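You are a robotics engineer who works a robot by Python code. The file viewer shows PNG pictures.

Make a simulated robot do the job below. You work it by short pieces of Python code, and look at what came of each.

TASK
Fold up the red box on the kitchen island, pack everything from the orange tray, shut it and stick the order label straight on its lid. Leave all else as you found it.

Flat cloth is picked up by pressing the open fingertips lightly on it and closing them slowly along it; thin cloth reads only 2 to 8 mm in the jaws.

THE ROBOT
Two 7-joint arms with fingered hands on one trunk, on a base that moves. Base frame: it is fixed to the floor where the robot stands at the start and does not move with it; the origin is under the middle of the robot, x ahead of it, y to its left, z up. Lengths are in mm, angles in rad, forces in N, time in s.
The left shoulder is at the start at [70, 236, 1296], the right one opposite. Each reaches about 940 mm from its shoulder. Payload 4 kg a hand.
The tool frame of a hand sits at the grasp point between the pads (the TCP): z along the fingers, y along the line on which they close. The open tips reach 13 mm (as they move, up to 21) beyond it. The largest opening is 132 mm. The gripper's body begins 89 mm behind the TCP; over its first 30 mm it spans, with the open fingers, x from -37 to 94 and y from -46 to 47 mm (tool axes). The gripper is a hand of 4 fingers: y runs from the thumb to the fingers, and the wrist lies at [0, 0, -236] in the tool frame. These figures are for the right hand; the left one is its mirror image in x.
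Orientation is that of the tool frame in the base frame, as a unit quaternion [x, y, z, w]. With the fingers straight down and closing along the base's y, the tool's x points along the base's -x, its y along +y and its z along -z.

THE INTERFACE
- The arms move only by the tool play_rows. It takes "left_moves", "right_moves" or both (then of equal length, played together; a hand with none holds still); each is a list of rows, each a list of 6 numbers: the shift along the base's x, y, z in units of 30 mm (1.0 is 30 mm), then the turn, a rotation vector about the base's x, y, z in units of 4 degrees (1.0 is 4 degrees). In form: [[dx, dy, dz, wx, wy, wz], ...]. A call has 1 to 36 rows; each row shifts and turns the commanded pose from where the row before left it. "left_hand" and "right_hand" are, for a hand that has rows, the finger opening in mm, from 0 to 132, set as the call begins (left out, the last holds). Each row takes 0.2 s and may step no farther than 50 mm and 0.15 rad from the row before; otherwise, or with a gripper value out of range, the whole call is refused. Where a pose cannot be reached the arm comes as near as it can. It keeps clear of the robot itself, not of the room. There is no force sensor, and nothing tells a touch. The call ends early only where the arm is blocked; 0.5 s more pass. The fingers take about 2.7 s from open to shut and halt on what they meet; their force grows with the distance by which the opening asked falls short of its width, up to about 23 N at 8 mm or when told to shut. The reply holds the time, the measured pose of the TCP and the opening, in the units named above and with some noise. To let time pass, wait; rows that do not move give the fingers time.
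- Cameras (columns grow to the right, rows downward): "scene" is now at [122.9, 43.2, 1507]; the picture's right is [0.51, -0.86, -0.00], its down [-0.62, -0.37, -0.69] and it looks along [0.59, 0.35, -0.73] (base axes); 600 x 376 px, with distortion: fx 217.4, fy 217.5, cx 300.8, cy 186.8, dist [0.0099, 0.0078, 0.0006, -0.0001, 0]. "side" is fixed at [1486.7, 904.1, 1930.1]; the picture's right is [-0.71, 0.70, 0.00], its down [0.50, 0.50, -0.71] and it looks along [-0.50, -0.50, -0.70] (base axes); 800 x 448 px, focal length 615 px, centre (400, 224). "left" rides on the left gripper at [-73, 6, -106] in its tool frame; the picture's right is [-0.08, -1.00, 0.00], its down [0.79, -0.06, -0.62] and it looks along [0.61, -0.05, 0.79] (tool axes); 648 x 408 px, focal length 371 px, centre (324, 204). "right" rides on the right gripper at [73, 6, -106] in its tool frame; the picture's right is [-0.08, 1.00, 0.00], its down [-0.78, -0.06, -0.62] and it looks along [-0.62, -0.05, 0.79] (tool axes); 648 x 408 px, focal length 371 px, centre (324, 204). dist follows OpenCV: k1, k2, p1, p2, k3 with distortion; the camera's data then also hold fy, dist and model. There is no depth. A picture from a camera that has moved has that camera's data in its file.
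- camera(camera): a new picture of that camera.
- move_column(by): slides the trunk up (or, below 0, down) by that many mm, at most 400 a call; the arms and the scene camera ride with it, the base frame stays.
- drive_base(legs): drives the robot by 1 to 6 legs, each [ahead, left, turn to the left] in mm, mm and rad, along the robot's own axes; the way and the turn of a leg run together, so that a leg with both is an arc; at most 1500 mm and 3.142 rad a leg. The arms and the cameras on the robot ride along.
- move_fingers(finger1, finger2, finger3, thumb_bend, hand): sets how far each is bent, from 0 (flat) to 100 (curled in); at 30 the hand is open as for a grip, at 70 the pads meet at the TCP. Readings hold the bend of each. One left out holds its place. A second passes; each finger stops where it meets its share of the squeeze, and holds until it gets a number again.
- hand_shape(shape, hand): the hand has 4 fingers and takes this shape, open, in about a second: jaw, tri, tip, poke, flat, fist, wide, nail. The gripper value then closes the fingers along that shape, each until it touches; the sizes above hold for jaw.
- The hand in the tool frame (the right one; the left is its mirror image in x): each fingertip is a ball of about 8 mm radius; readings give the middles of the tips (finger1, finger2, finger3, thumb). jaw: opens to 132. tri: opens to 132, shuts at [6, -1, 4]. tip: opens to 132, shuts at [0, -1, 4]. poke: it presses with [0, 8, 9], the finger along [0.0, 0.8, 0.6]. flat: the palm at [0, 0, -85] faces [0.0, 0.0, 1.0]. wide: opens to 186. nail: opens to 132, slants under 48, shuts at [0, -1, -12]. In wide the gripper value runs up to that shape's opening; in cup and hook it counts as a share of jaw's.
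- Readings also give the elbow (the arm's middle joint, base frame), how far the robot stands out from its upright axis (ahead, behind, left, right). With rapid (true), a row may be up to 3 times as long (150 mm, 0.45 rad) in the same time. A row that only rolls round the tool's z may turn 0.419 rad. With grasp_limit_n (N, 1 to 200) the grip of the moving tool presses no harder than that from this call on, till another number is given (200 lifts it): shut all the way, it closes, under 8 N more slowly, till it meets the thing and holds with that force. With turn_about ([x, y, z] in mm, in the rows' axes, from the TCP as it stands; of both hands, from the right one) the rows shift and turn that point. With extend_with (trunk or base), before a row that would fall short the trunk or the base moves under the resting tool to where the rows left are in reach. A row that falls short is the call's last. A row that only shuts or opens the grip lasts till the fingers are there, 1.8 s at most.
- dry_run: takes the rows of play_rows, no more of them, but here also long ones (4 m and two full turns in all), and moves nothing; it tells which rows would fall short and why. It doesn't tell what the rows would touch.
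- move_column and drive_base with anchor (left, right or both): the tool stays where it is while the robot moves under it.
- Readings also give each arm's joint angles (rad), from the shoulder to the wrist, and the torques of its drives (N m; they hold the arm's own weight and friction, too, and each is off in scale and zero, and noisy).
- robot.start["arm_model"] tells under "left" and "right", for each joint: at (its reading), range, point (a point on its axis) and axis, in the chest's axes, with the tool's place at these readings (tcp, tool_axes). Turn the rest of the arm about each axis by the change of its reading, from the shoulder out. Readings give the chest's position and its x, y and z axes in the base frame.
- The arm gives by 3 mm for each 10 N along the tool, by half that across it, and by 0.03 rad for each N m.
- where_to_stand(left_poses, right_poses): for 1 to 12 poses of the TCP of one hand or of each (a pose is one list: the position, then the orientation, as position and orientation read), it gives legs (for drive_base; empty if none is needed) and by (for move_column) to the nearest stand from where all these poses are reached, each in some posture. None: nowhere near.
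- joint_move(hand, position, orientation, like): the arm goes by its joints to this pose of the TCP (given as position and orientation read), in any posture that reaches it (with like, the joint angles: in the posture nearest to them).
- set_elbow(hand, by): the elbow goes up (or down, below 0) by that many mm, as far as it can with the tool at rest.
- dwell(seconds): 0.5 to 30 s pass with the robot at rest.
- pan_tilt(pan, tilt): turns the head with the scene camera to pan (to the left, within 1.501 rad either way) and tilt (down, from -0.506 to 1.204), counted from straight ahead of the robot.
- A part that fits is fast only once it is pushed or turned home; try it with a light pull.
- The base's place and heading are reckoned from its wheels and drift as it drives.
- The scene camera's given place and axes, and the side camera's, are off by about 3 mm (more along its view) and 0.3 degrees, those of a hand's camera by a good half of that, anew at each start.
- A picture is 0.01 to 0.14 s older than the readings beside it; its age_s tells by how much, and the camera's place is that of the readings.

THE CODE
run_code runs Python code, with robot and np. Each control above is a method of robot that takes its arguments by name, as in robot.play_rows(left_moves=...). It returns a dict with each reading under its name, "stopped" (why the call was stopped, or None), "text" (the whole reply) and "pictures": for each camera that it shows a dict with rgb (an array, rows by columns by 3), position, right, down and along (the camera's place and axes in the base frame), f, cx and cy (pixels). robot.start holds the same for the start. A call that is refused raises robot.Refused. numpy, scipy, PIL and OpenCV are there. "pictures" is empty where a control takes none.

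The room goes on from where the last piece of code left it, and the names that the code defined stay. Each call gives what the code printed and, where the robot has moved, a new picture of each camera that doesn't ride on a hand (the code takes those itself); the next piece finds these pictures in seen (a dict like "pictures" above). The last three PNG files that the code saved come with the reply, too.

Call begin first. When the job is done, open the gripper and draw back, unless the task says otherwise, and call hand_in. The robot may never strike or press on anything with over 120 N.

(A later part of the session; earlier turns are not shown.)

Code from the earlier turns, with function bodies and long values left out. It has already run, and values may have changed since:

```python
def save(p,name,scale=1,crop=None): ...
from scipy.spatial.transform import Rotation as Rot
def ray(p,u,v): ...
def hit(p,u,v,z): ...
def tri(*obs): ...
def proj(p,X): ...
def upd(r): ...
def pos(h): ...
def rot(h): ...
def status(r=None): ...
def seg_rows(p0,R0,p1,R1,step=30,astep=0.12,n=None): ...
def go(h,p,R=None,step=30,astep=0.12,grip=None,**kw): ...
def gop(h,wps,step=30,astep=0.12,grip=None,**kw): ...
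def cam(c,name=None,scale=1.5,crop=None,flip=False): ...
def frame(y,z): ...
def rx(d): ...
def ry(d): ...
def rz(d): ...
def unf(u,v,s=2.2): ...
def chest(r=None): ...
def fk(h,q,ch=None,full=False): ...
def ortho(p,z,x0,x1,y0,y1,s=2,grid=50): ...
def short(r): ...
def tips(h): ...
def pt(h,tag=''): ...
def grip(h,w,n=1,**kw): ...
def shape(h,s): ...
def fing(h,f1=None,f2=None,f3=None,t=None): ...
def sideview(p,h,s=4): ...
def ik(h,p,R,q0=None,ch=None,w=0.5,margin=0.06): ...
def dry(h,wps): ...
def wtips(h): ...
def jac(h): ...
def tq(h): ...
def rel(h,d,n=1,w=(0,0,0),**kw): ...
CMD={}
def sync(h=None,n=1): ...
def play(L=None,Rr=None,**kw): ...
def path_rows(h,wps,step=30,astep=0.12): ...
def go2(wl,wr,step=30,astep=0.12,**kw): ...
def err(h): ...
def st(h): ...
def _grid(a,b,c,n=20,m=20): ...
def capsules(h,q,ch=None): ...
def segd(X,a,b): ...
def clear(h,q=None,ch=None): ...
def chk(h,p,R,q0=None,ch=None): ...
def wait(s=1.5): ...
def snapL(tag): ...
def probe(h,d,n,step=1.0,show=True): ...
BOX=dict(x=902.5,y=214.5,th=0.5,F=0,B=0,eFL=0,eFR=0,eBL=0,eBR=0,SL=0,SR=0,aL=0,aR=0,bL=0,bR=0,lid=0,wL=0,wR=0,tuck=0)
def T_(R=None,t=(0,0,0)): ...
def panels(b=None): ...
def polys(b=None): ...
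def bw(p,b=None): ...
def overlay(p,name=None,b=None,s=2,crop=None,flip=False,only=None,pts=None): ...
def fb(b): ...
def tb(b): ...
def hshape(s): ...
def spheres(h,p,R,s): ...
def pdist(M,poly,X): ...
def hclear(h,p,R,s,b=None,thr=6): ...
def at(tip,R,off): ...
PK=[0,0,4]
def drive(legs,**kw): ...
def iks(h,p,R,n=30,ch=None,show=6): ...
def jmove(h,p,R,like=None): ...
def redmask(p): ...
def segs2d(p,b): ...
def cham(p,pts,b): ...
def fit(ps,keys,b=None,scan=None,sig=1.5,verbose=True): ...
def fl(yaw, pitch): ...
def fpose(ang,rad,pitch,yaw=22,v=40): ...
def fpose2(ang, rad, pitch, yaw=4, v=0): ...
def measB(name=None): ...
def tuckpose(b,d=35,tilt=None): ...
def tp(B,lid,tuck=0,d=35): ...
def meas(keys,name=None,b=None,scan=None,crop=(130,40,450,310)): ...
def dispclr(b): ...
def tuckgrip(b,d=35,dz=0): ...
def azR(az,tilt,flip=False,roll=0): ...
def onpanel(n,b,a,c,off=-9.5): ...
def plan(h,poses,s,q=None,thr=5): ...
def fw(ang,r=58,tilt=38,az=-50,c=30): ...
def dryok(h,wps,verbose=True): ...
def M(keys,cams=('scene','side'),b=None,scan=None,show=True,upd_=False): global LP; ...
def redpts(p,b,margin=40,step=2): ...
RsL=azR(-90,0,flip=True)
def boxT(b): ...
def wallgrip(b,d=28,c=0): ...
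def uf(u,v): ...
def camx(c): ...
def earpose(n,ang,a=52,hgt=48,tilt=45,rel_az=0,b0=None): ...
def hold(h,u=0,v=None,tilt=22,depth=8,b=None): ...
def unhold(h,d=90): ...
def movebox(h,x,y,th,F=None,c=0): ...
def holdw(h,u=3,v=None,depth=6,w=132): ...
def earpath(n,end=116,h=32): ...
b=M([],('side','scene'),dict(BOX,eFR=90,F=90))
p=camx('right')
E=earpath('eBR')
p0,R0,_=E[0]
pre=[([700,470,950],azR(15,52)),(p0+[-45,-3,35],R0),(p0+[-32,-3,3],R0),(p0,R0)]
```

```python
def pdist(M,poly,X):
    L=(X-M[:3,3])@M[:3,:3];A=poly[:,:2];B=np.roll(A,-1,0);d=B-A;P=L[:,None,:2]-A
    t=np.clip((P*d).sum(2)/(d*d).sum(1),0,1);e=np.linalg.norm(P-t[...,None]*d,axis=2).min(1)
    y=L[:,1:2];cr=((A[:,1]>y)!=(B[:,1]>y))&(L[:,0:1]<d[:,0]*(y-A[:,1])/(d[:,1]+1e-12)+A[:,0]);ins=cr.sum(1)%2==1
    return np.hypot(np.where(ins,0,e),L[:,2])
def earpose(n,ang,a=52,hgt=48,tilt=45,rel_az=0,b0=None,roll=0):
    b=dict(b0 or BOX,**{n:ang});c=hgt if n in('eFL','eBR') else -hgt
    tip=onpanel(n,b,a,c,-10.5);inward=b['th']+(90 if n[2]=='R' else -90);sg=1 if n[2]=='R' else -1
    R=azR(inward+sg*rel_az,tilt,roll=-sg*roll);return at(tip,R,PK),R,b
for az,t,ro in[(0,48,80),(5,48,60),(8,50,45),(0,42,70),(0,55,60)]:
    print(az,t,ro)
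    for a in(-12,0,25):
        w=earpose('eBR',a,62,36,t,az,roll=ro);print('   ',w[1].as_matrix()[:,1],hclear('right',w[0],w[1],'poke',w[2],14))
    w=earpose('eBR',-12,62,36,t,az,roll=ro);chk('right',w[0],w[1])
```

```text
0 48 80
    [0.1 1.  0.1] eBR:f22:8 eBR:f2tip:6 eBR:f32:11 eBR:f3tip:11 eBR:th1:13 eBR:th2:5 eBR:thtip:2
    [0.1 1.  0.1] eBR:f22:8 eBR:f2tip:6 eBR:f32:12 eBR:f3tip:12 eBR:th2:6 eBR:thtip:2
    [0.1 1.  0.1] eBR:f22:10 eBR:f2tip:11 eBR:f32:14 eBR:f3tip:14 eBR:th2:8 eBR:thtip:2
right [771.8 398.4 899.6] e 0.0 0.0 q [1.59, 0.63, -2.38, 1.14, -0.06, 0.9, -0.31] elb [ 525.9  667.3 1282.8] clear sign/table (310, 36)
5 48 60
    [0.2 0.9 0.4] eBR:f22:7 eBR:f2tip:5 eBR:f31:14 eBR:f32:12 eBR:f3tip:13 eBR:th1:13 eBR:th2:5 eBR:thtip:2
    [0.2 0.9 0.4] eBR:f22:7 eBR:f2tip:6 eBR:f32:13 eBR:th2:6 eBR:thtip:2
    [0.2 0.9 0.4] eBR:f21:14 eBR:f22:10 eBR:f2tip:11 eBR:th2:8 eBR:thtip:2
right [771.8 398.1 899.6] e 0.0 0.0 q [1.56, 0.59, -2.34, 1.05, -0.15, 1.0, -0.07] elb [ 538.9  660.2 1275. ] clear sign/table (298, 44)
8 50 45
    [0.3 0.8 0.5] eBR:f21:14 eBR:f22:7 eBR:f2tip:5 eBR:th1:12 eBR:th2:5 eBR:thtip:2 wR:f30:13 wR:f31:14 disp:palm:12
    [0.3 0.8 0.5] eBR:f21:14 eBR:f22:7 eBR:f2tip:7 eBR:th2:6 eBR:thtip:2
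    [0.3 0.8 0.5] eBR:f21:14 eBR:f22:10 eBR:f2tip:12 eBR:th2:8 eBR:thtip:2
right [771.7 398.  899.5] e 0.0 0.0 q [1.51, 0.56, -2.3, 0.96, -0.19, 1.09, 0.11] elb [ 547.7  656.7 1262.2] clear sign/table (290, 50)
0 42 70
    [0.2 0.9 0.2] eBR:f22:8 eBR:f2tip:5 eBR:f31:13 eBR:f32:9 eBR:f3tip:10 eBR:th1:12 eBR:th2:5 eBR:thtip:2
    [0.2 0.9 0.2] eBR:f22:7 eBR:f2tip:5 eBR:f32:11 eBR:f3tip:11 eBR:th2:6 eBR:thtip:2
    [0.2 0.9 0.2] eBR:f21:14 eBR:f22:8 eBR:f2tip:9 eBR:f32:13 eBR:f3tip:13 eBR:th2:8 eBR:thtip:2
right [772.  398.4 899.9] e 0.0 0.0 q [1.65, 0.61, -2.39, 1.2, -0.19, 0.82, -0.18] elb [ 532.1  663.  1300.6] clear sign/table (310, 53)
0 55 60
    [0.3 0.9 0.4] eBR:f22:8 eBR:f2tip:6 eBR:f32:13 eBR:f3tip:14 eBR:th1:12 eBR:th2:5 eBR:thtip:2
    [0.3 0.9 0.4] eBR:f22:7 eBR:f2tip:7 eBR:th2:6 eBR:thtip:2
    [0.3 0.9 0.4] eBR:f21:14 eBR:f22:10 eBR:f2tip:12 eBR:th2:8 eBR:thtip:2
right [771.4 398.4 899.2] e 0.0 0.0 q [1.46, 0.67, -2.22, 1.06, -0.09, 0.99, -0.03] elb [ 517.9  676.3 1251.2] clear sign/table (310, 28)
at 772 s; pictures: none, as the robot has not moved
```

```python
def backpath(n,end=116):
    return [earpose(n,a,r,h,t,z,roll=ro) for a,r,h,t,z,ro in[(-12,61,36,48,3,65),(0,61,35,48,3,65),(25,60,33,50,4,60),(45,58,32,52,6,45),(70,57,32,55,6,20),(95,56,32,55,2,0),(end,55,32,55,-5,0)]]
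E=backpath('eBR');p0,R0,_=E[0]
for w in E: print(hclear('right',w[0],w[1],'poke',w[2],7))
pre=[([715,450,950],azR(5,48,roll=-40)),(p0+[-45,3,20],R0),(p0+[-32,0,3],R0),(p0,R0)]
for p_,R_ in pre: print('pre',hclear('right',np.array(p_),R_,'poke',BOX,15))
if dryok('right',pre+[w[:2] for w in E[1:]]):
    gop('right',pre[:3],step=15);gop('right',pre[3:],step=6);st('right');cam('right','r.png',1.5,flip=True)
    gop('right',[w[:2] for w in E[1:4]],step=5);st('right');st('left')
    b=M([],('side','scene'),dict(BOX,eBR=42,B=90))
```

```text
eBR:f2tip:5 eBR:th2:5 eBR:thtip:1
eBR:f22:6 eBR:f2tip:5 eBR:th2:6 eBR:thtip:1
eBR:f22:7 eBR:thtip:1
eBR:thtip:2
eBR:thtip:2
eBR:thtip:1
eFR:f1tip:7 eBR:thtip:2
pre 
pre 
pre 
pre eBR:f11:13 eBR:f12:10 eBR:f1tip:13 eBR:f21:5 eBR:f22:2 eBR:f2tip:7 eBR:f31:10 eBR:f32:11 eBR:thtip:14
dry right ok (rows per wp 3 )
right [771.6 398.3 901.8] err [-1.1 -0.1  2.2  0.2 -0.1  0.1] w 0.2 q [1.55, 0.64, -2.23, 1.1, -0.31, 0.94, -0.25] elb [529.3, 666.8, 1270.5] tips [[734.5, 415.1, 911.8], [749.6, 406.9, 928.0], [764.6, 397.6, 943.1], [773.5, 398.5, 899.9]]
right [779.7 454.1 902.7] err [-0.9 -1.   1.   0.  -0.1 -0.2] w 0.2 q [1.52, 0.78, -2.13, 1.31, -0.4, 0.87, -0.02] elb [490.7, 698.0, 1267.6] tips [[745.4, 474.1, 916.2], [757.7, 459.4, 929.9], [769.9, 443.9, 942.1], [782.7, 454.5, 899.3]]
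left [976.5 502.7 874.1] err [ 0.2 -2.7  4.6 -0.1  0.2  0.2] w 131.5 q [1.66, 0.14, -2.07, 1.48, -1.09, 0.13, 1.37] elb [1207.8, 618.2, 1315.6] tips [[902.2, 524.2, 868.6], [902.3, 500.7, 868.5], [903.1, 477.9, 868.5], [1052.7, 503.8, 871.2]]
at 780 s; pictures: scene, side, r.png, side.png, scene.png
```

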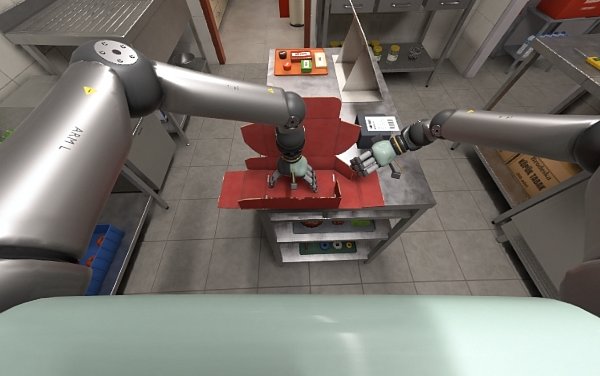

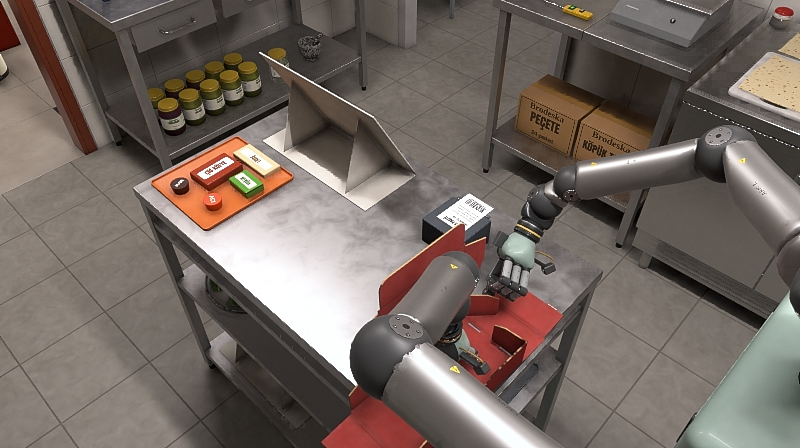

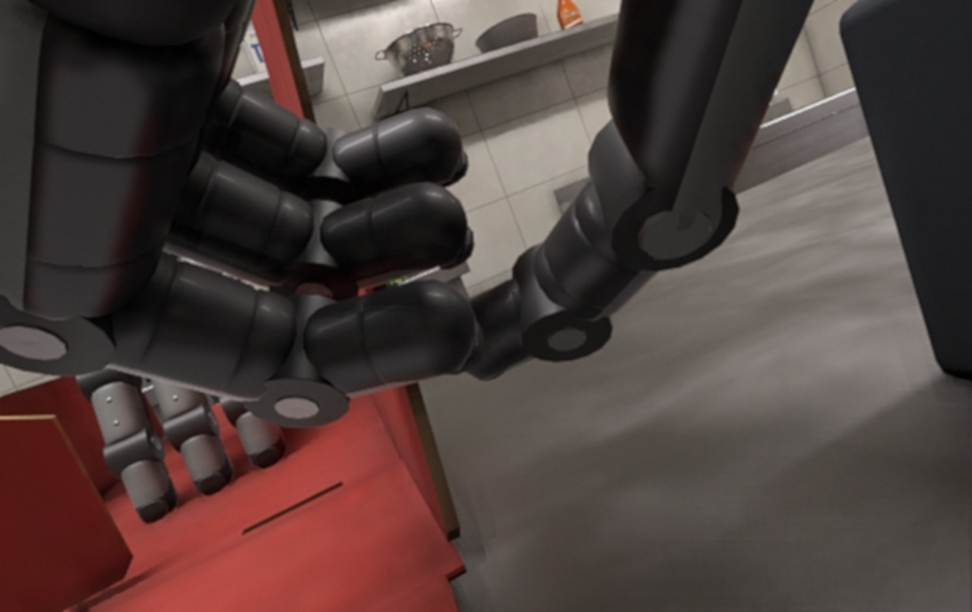

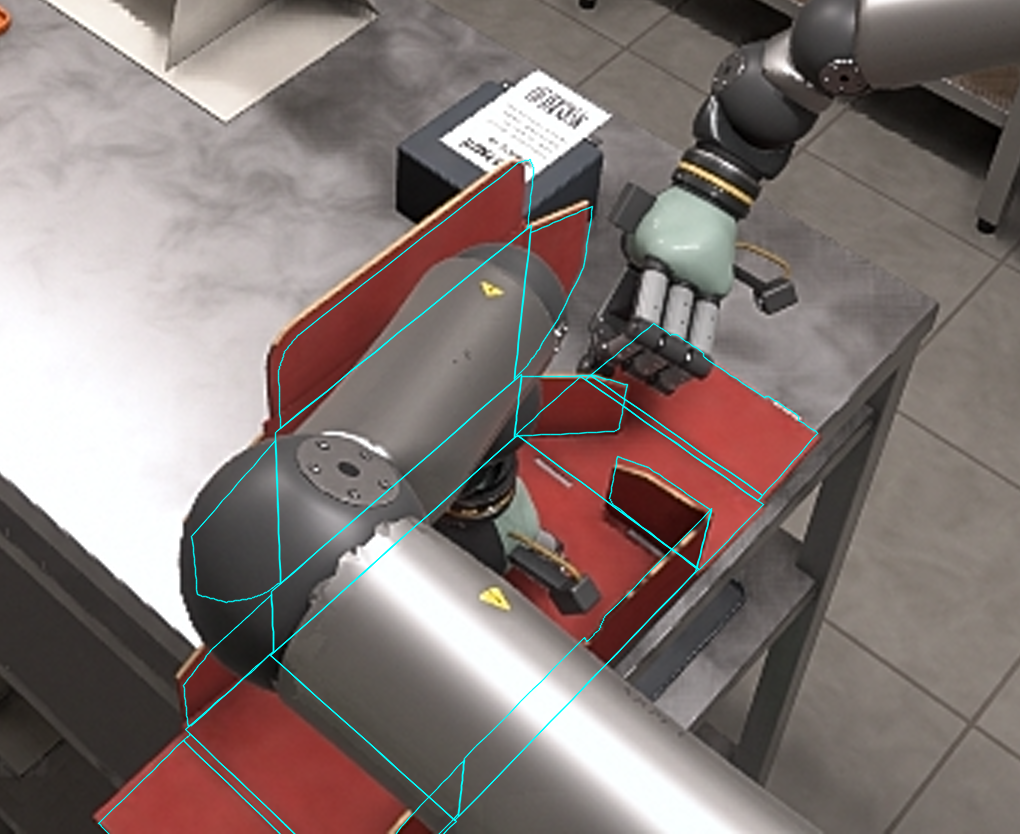

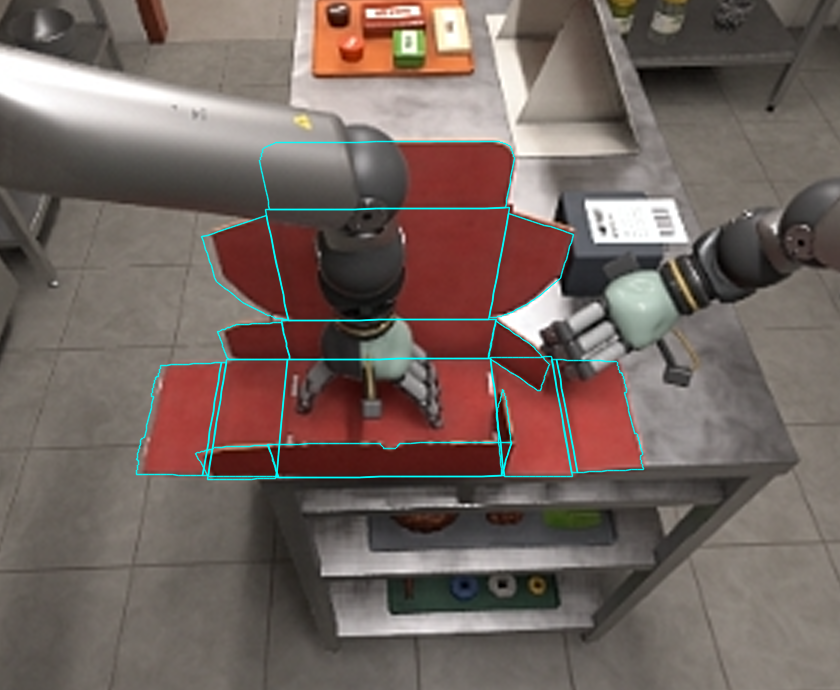

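```python
BOX.update(B=89.5)
E=backpath('eBR')
gop('right',[w[:2] for w in E[4:]],step=5);st('right');st('left')
b=M([],('scene',),dict(BOX,eBR=114));import shutil;shutil.copy('scene.png','held.png')
if np.linalg.norm(err('right')[:3])<4:
    wait(22)
    go('right',CMD['right'][0]+[-55,-3,0],None,step=6);go('right',CMD['right'][0]+[-35,25,50],None);wait(1)
    b=M([],('side','scene'),dict(BOX,eBR=90))
```

```text
right [843.1 481.3 901.6] err [-0.1  0.7  3.1 -0.1 -0.   0.2] w 0.2 q [1.26, 0.9, -1.76, 1.58, -0.46, 0.51, 0.84] elb [463.6, 734.1, 1218.4] tips [[823.5, 505.9, 929.4], [822.3, 482.3, 930.2], [820.9, 459.2, 929.4], [846.1, 480.9, 899.0]]
left [976.2 502.7 874.2] err [-0.1 -2.7  4.7 -0.1  0.1  0.2] w 131.5 q [1.66, 0.14, -2.07, 1.48, -1.09, 0.13, 1.37] elb [1205.1, 617.7, 1313.9] tips [[901.9, 524.2, 868.5], [902.0, 500.7, 868.4], [902.8, 477.9, 868.4], [1052.7, 504.0, 870.2]]
at 810 s; pictures: scene, side, held.png, side.png, scene.png
```

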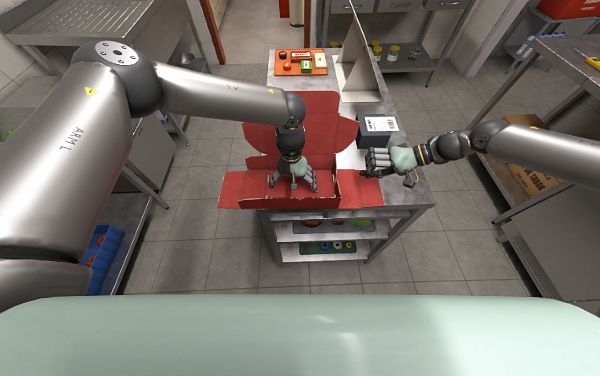

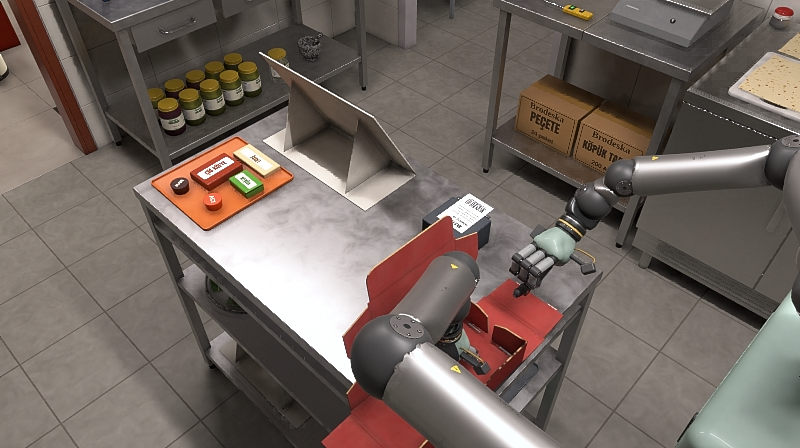

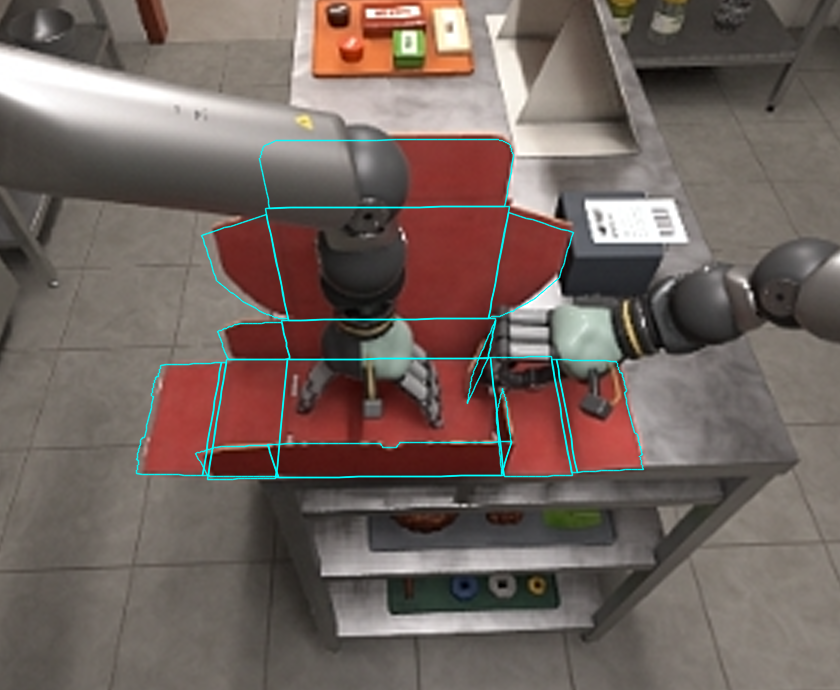

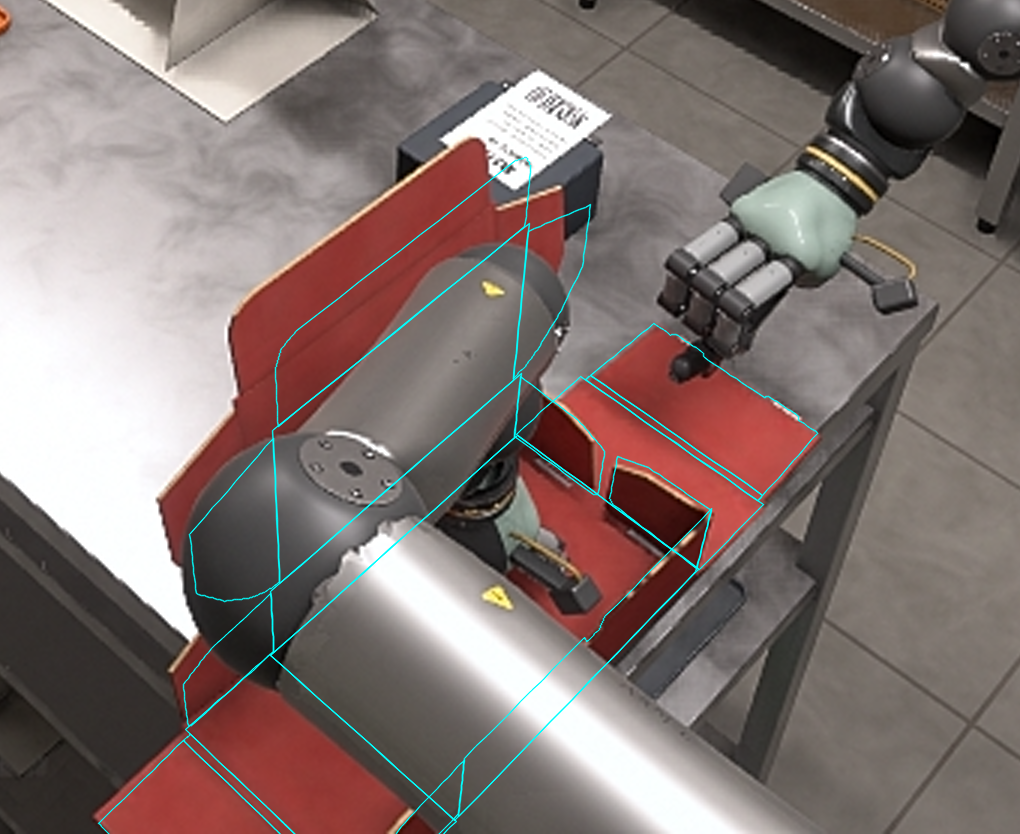

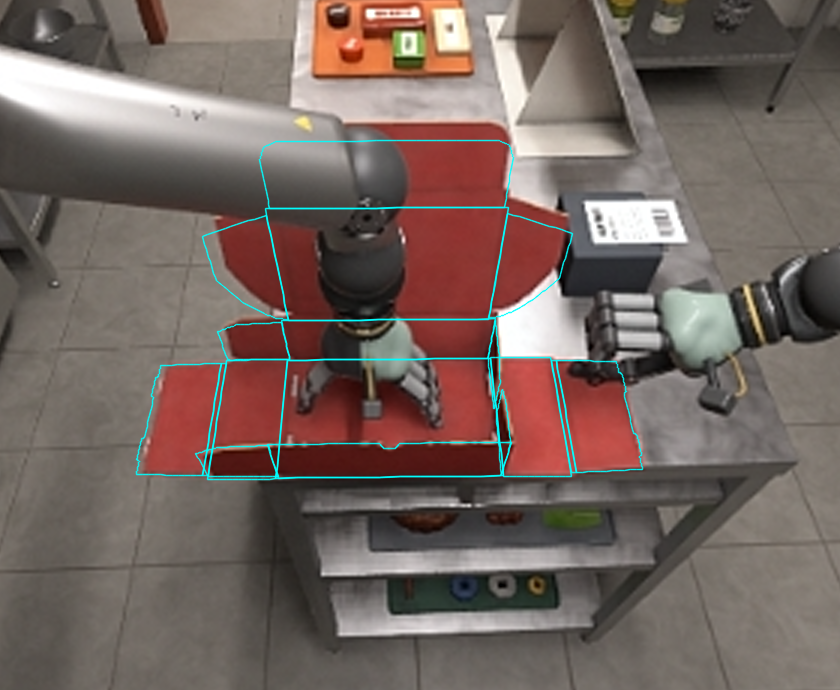

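```python
BOX.update(eBR=89,B=83.5)
go('right',[690,540,1010],azR(0,25))
rel('left',[0,0,20],2);rel('left',[0,10,110],5);go('left',[1200,560,1010],azR(180,20))
shape('left','wide');go('left',[1190,535,1020],RsL);wait(1)
b=M(['x','y','th','B','F'],('left',));BOX.update(x=b['x']+1.5,y=b['y'],th=b['th'],B=b['B'],F=b['F'])
shape('right','jaw');wait(1);go('right',[880,520,1040],azR(0,0))
holdw('right',v=-20)
shape('left','poke')
E=earpath('eFL');p0,R0,_=E[0]
for w in E: print(hclear('left',w[0],w[1],'poke',w[2],6))
pre=[([1185,560,990],azR(190,25)),(p0+[25,-5,45],azR(215,45)),(p0,R0)]
if dryok('left',pre+[w[:2] for w in E[1:]]):
    gop('left',pre,step=18);pt('left')
    gop('left',[w[:2] for w in E[1:4]],step=5);st('right');st('left')
    b=M([],('scene',),dict(BOX,eFL=43));cam('left','l.png',1.5,flip=True)
```

```text
{'x': 946.1, 'y': 509.5, 'th': -89.5, 'B': 81.2, 'F': 92.5} inl 0.62
right [925.5 505.1 874.9] err [-2.1 -1.2  5.4  0.2 -0.2 -0. ] w 131.5 q [1.71, 0.13, -2.14, 1.52, -1.02, 0.17, 1.4] elb [697.7, 615.5, 1323.9] tips [[999.6, 529.0, 869.1], [998.9, 505.8, 869.8], [1000.5, 482.5, 870.4], [849.4, 504.7, 871.8]]
dtq [-3.9 -1.  -2.  -0.   0.1 -0.3  0. ]
eFL:th2:6 eFL:thtip:2
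eFL:thtip:2
eFL:thtip:2
eFL:thtip:2
eFL:thtip:2
eFL:thtip:2
eFL:thtip:2
dry left ok (rows per wp 4 )
 poke 0.0 [81.0, 80.0, 81.0, 34.0] [[-22.9, 11.8, -33.5], [0.9, 10.4, -32.0], [23.8, 11.4, -32.9], [0.0, 0.5, 4.7]]
right [925.5 505.3 875. ] err [-2.1 -1.   5.5  0.2 -0.2 -0. ] w 131.5 q [1.71, 0.13, -2.12, 1.52, -1.04, 0.16, 1.39] elb [694.5, 613.8, 1325.5] tips [[999.0, 528.8, 870.3], [998.9, 506.0, 869.8], [999.3, 482.6, 870.0], [849.8, 504.2, 871.6]]
left [1120.6  555.9  893.8] err [ 2.4 -1.7 -2.7  0.4 -0.  -0.1] w 0.0 q [1.27, 1.27, -2.06, 2.13, 0.03, -0.12, 1.09] elb [1509.2, 848.6, 1241.3] tips [[1122.5, 586.5, 922.9], [1137.0, 567.6, 920.8], [1151.4, 549.8, 922.0], [1117.4, 553.3, 891.5]]
at 842 s; pictures: scene, side, left.png, scene.png, l.png
```

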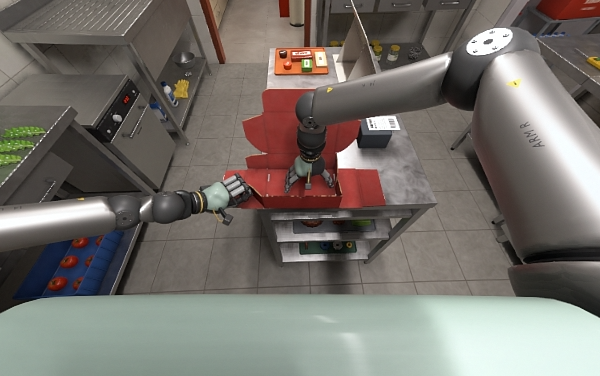

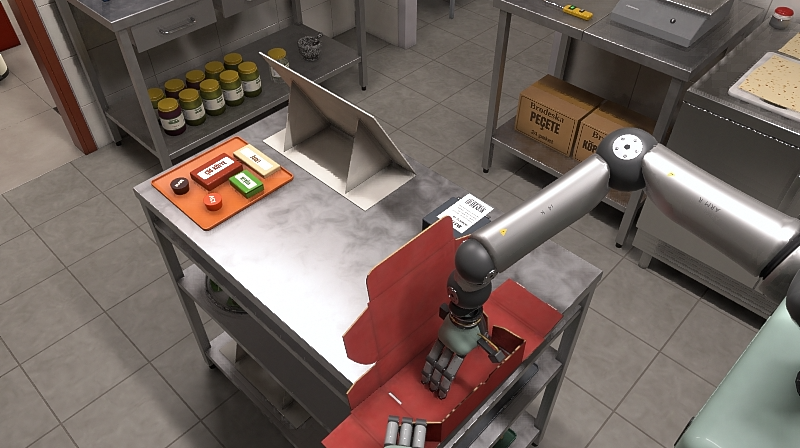

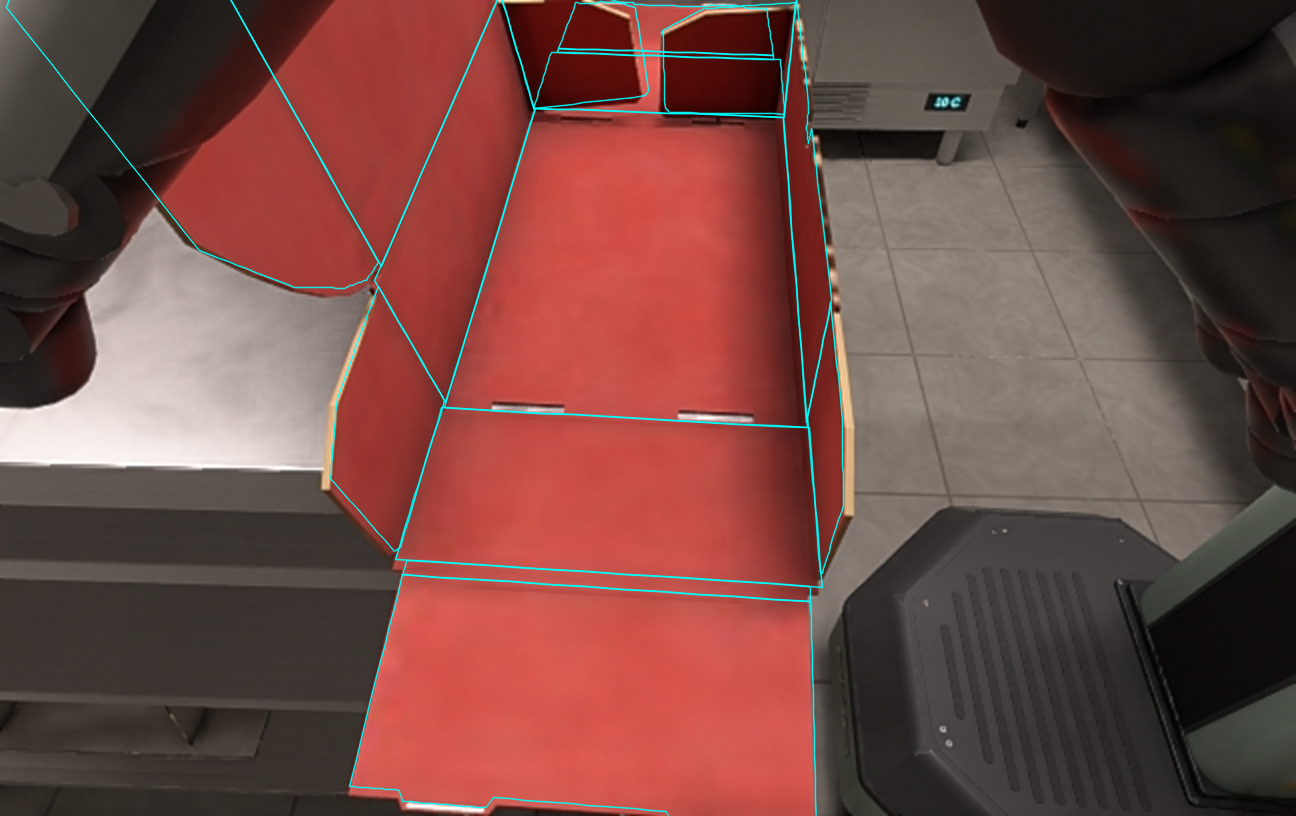

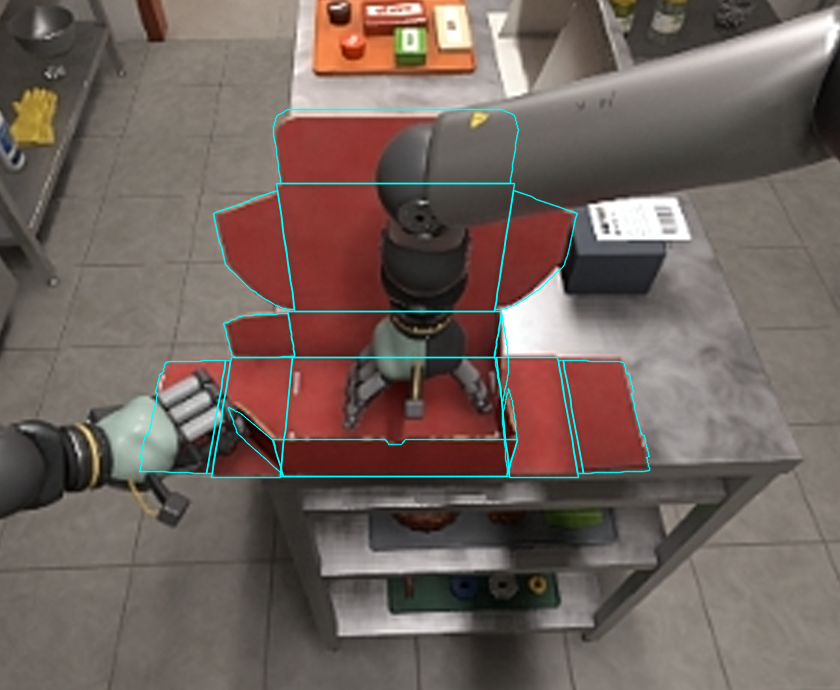

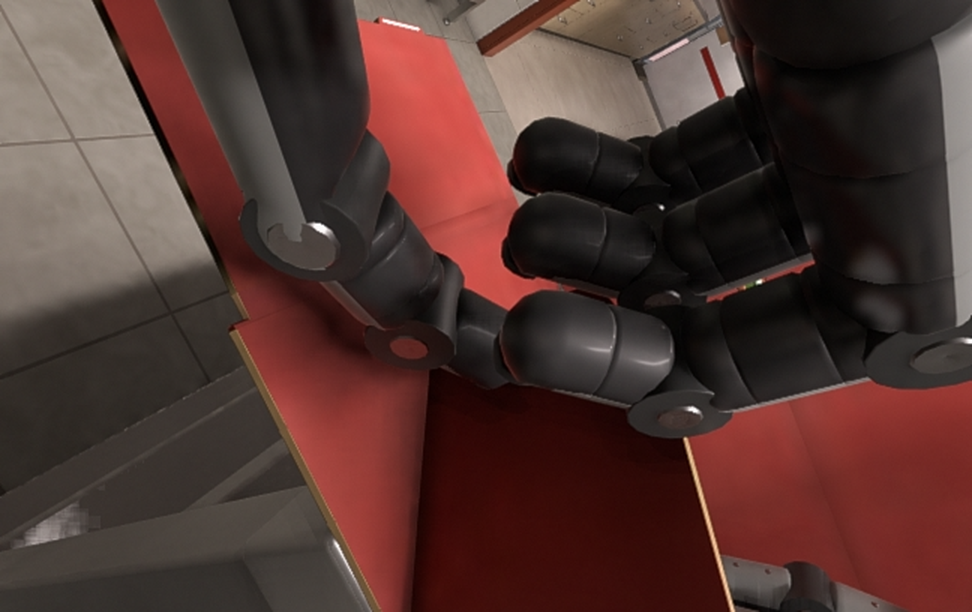

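```python
gop('left',[w[:2] for w in E[4:]],step=5);st('left')
b=M([],('scene',),dict(BOX,eFL=114));shutil.copy('scene.png','held.png')
assert np.linalg.norm(err('left')[:3])<5
wait(22)
go('left',CMD['left'][0]+[55,5,0],None,step=6);go('left',CMD['left'][0]+[30,0,50],None)
BOX.update(eFL=89)
E=backpath('eBL');p0,R0,_=E[0]
for w in E: print(hclear('left',w[0],w[1],'poke',w[2],7))
pre=[([1185,450,950],azR(175,48,roll=40)),(p0+[45,3,20],R0),(p0+[32,0,3],R0),(p0,R0)]
if dryok('left',pre+[w[:2] for w in E[1:]]):
    gop('left',pre[:3],step=15);gop('left',pre[3:],step=6);st('left');cam('left','l.png',1.5,flip=True)
    gop('left',[w[:2] for w in E[1:4]],step=5);st('right');st('left')
    b=M([],('scene',),dict(BOX,eBL=42,B=89))
```

```text
left [1058.4  530.7  892.2] err [ 3.8 -0.3 -3.3  0.2  0.   0.1] w 0.0 q [1.51, 0.77, -2.15, 1.52, -0.35, 0.79, 0.75] elb [1407.1, 700.5, 1260.3] tips [[1084.1, 547.6, 921.1], [1077.8, 524.7, 919.1], [1072.3, 502.5, 920.3], [1055.6, 530.7, 890.9]]
Traceback (most recent call last):
  File "code72", line 4, in <module>
    assert np.linalg.norm(err('left')[:3])<5
           ^^^^^^^^^^^^^^^^^^^^^^^^^^^^^^^^^
AssertionError
at 846 s; pictures: scene, side, scene.png, held.png
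```

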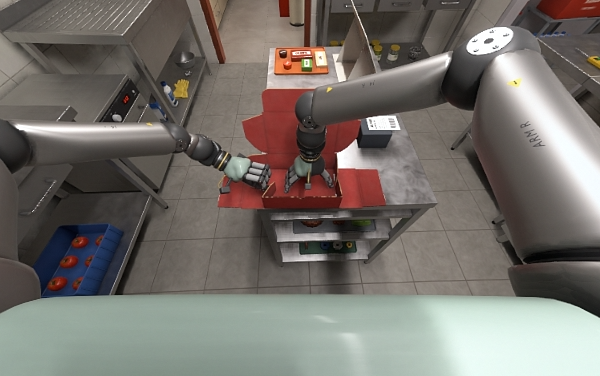

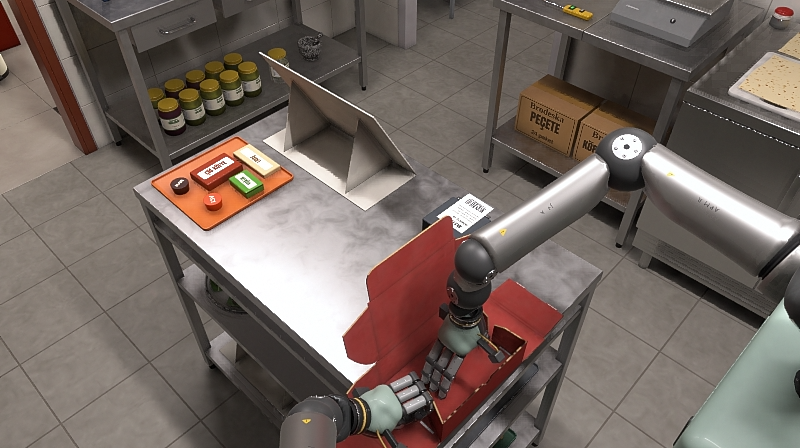

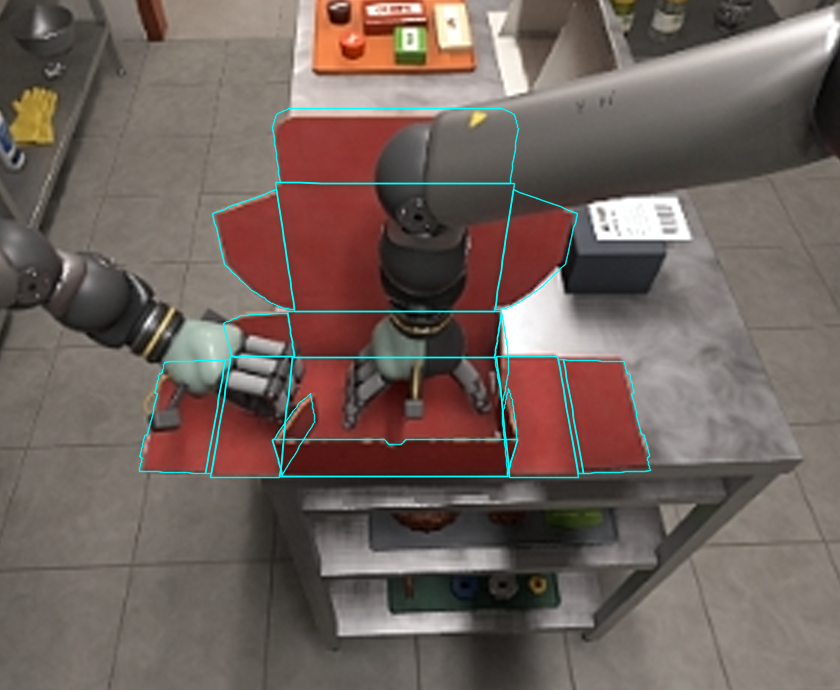

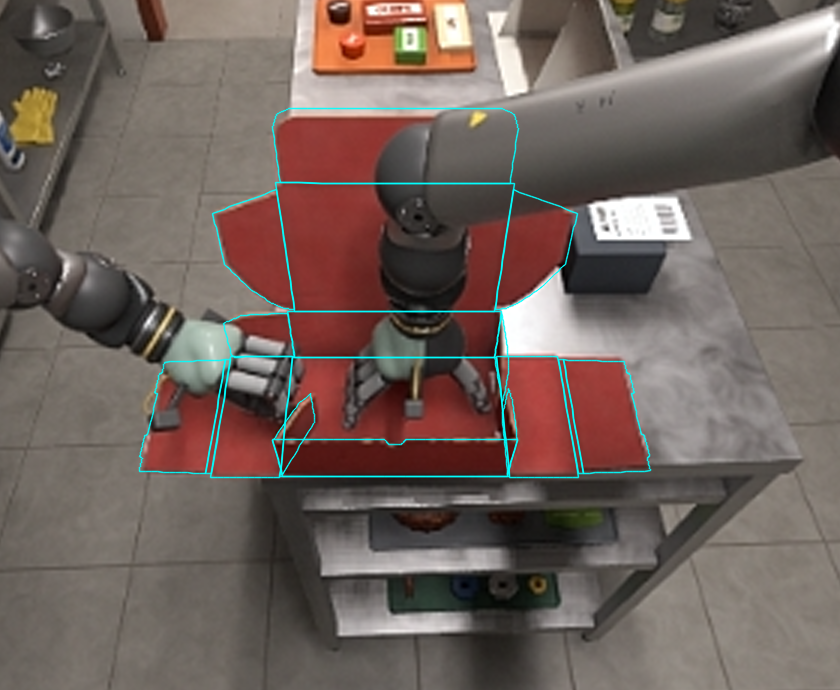

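```python
def cal(h,n=4):
    P=[];Rs=[]
    for i in range(n):
        rel(h,[0,0,0.3*(-1)**i]);P.append(pos(h));Rs.append(rot(h).as_quat())
    e=np.mean(P,0)-CMD[h][0];CMD[h]=[np.mean(P,0),Rot.from_quat(Rs).mean()];print('cal',h,e)
wait(22)
go('left',CMD['left'][0]+[55,5,0],None,step=6);go('left',CMD['left'][0]+[30,0,50],None);cal('left')
BOX.update(eFL=89)
E=backpath('eBL');p0,R0,_=E[0]
for w in E: print(hclear('left',w[0],w[1],'poke',w[2],7))
pre=[([1185,450,950],azR(175,48,roll=40)),(p0+[45,3,20],R0),(p0+[32,0,3],R0),(p0,R0)]
if dryok('left',pre+[w[:2] for w in E[1:]]):
    gop('left',pre[:3],step=15);gop('left',pre[3:],step=6);st('left');cam('left','l.png',1.5,flip=True)
    gop('left',[w[:2] for w in E[1:4]],step=5);st('right');st('left')
    b=M([],('scene',),dict(BOX,eBL=42,B=89))
```

```text
cal left [ 2.  -1.  -3.1]
eBL:f2tip:5 eBL:th2:5 eBL:thtip:1
eBL:f22:6 eBL:f2tip:4 eBL:th2:6 eBL:thtip:1
eBL:f22:7 eBL:thtip:2
eBL:thtip:1
eBL:thtip:1
eBL:thtip:1
eBL:thtip:1
dry left ok (rows per wp 3 )
left [1130.8  404.7  897.6] err [ 1.8  1.5 -0.8  0.1 -0.4 -0.1] w 0.0 q [1.56, 0.65, -2.23, 1.14, -0.3, 0.9, -0.23] elb [1377.7, 675.0, 1271.8] tips [[1167.1, 423.4, 908.5], [1151.3, 412.8, 923.0], [1137.3, 404.6, 939.3], [1127.4, 405.8, 896.1]]
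right [926.  506.  873.2] err [-1.6 -0.3  3.7  0.2 -0.2 -0. ] w 130.1 q [1.7, 0.13, -2.12, 1.52, -1.04, 0.16, 1.39] elb [697.4, 616.2, 1322.3] tips [[999.8, 529.4, 868.5], [1000.7, 506.4, 867.8], [1000.3, 483.7, 868.2], [850.0, 505.6, 870.4]]
left [1120.6  458.7  902.9] err [ 1.  -0.8 -0.  -0.  -0.2 -0.1] w 0.0 q [1.53, 0.78, -2.14, 1.35, -0.39, 0.85, 0.0] elb [1411.6, 704.3, 1268.4] tips [[1154.0, 480.1, 917.4], [1141.4, 463.4, 929.0], [1130.2, 448.9, 942.8], [1118.1, 460.2, 900.9]]
at 883 s; pictures: scene, side, l.png, scene.png
```

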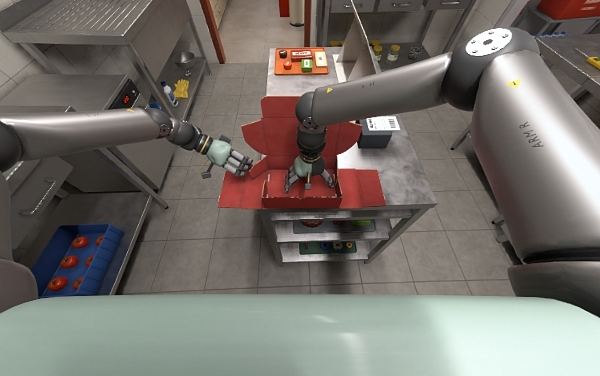

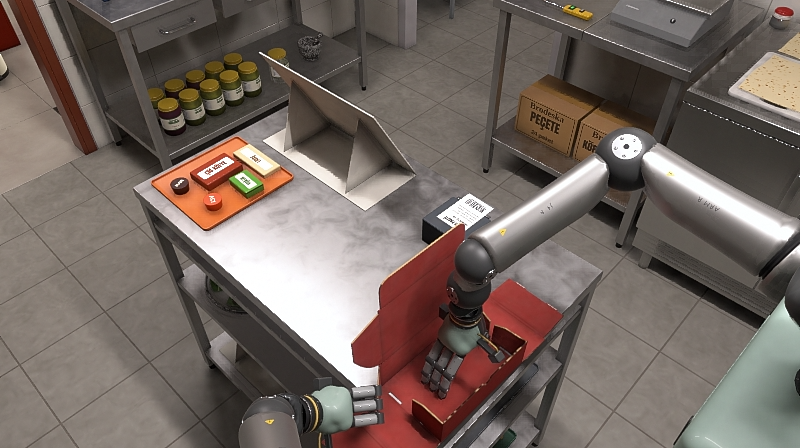

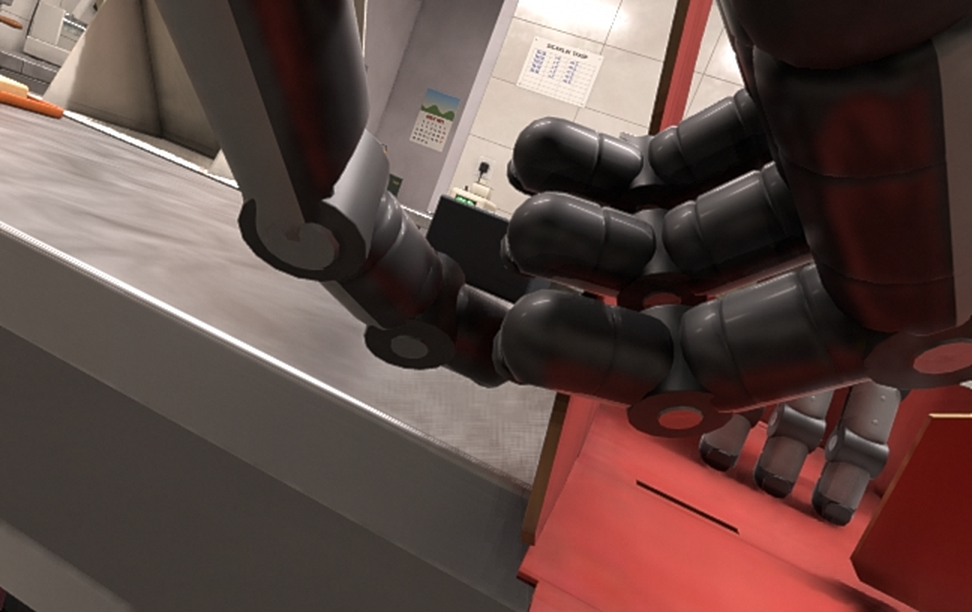

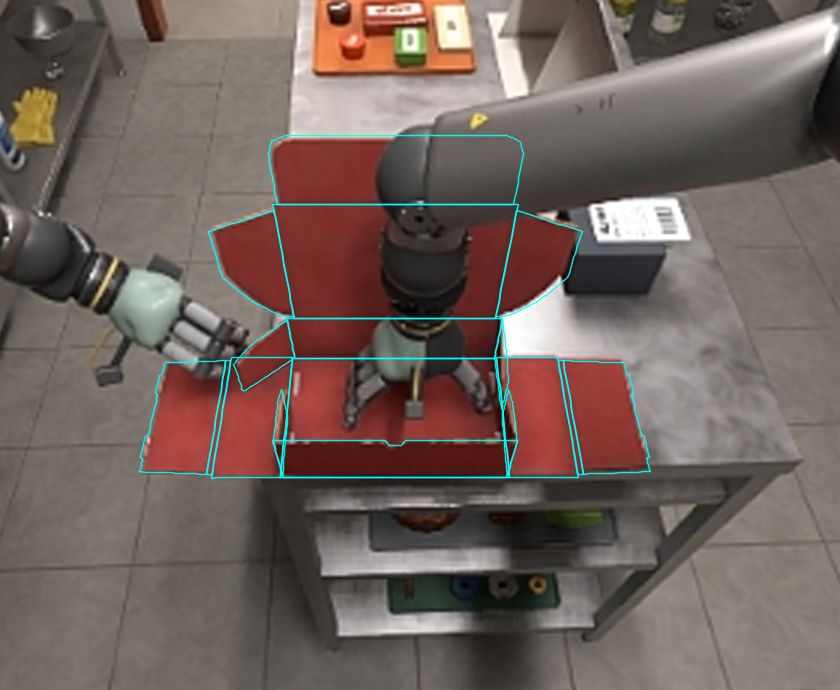

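```python
BOX.update(B=89)
E=backpath('eBL',117)
gop('left',[w[:2] for w in E[4:]],step=5);st('left')
assert np.linalg.norm(err('left')[:3])<5
wait(22)
go('left',CMD['left'][0]+[55,-3,0],None,step=6);go('left',CMD['left'][0]+[35,25,50],None);BOX.update(eBL=89)
go('left',[1200,540,1010],azR(180,25))
rel('right',[0,0,20],2);rel('right',[0,10,110],5);cal('right')
shape('right','wide');wait(1)
go('right',[850,560,1040],azR(0,0));wait(0.5);pr=camx('right');overlay(pr,'right.png',flip=True)
go('right',[700,540,1020],azR(0,10))
shape('left','wide');go('left',[1050,560,1040],azR(180,0));wait(0.5);pl=camx('left');overlay(pl,'left.png',flip=True)
```

```text
left [1056.5  485.3  899.9] err [ 1.   0.9  1.   0.4 -0.1 -0. ] w 0.0 q [1.28, 0.9, -1.79, 1.6, -0.43, 0.49, 0.88] elb [1440.3, 740.0, 1222.2] tips [[1074.8, 509.9, 929.0], [1076.7, 486.2, 926.8], [1079.0, 463.4, 928.0], [1054.4, 485.1, 897.9]]
cal right [-1.6 -0.2  2.8]
at 929 s; pictures: scene, side, right.png, left.png
```

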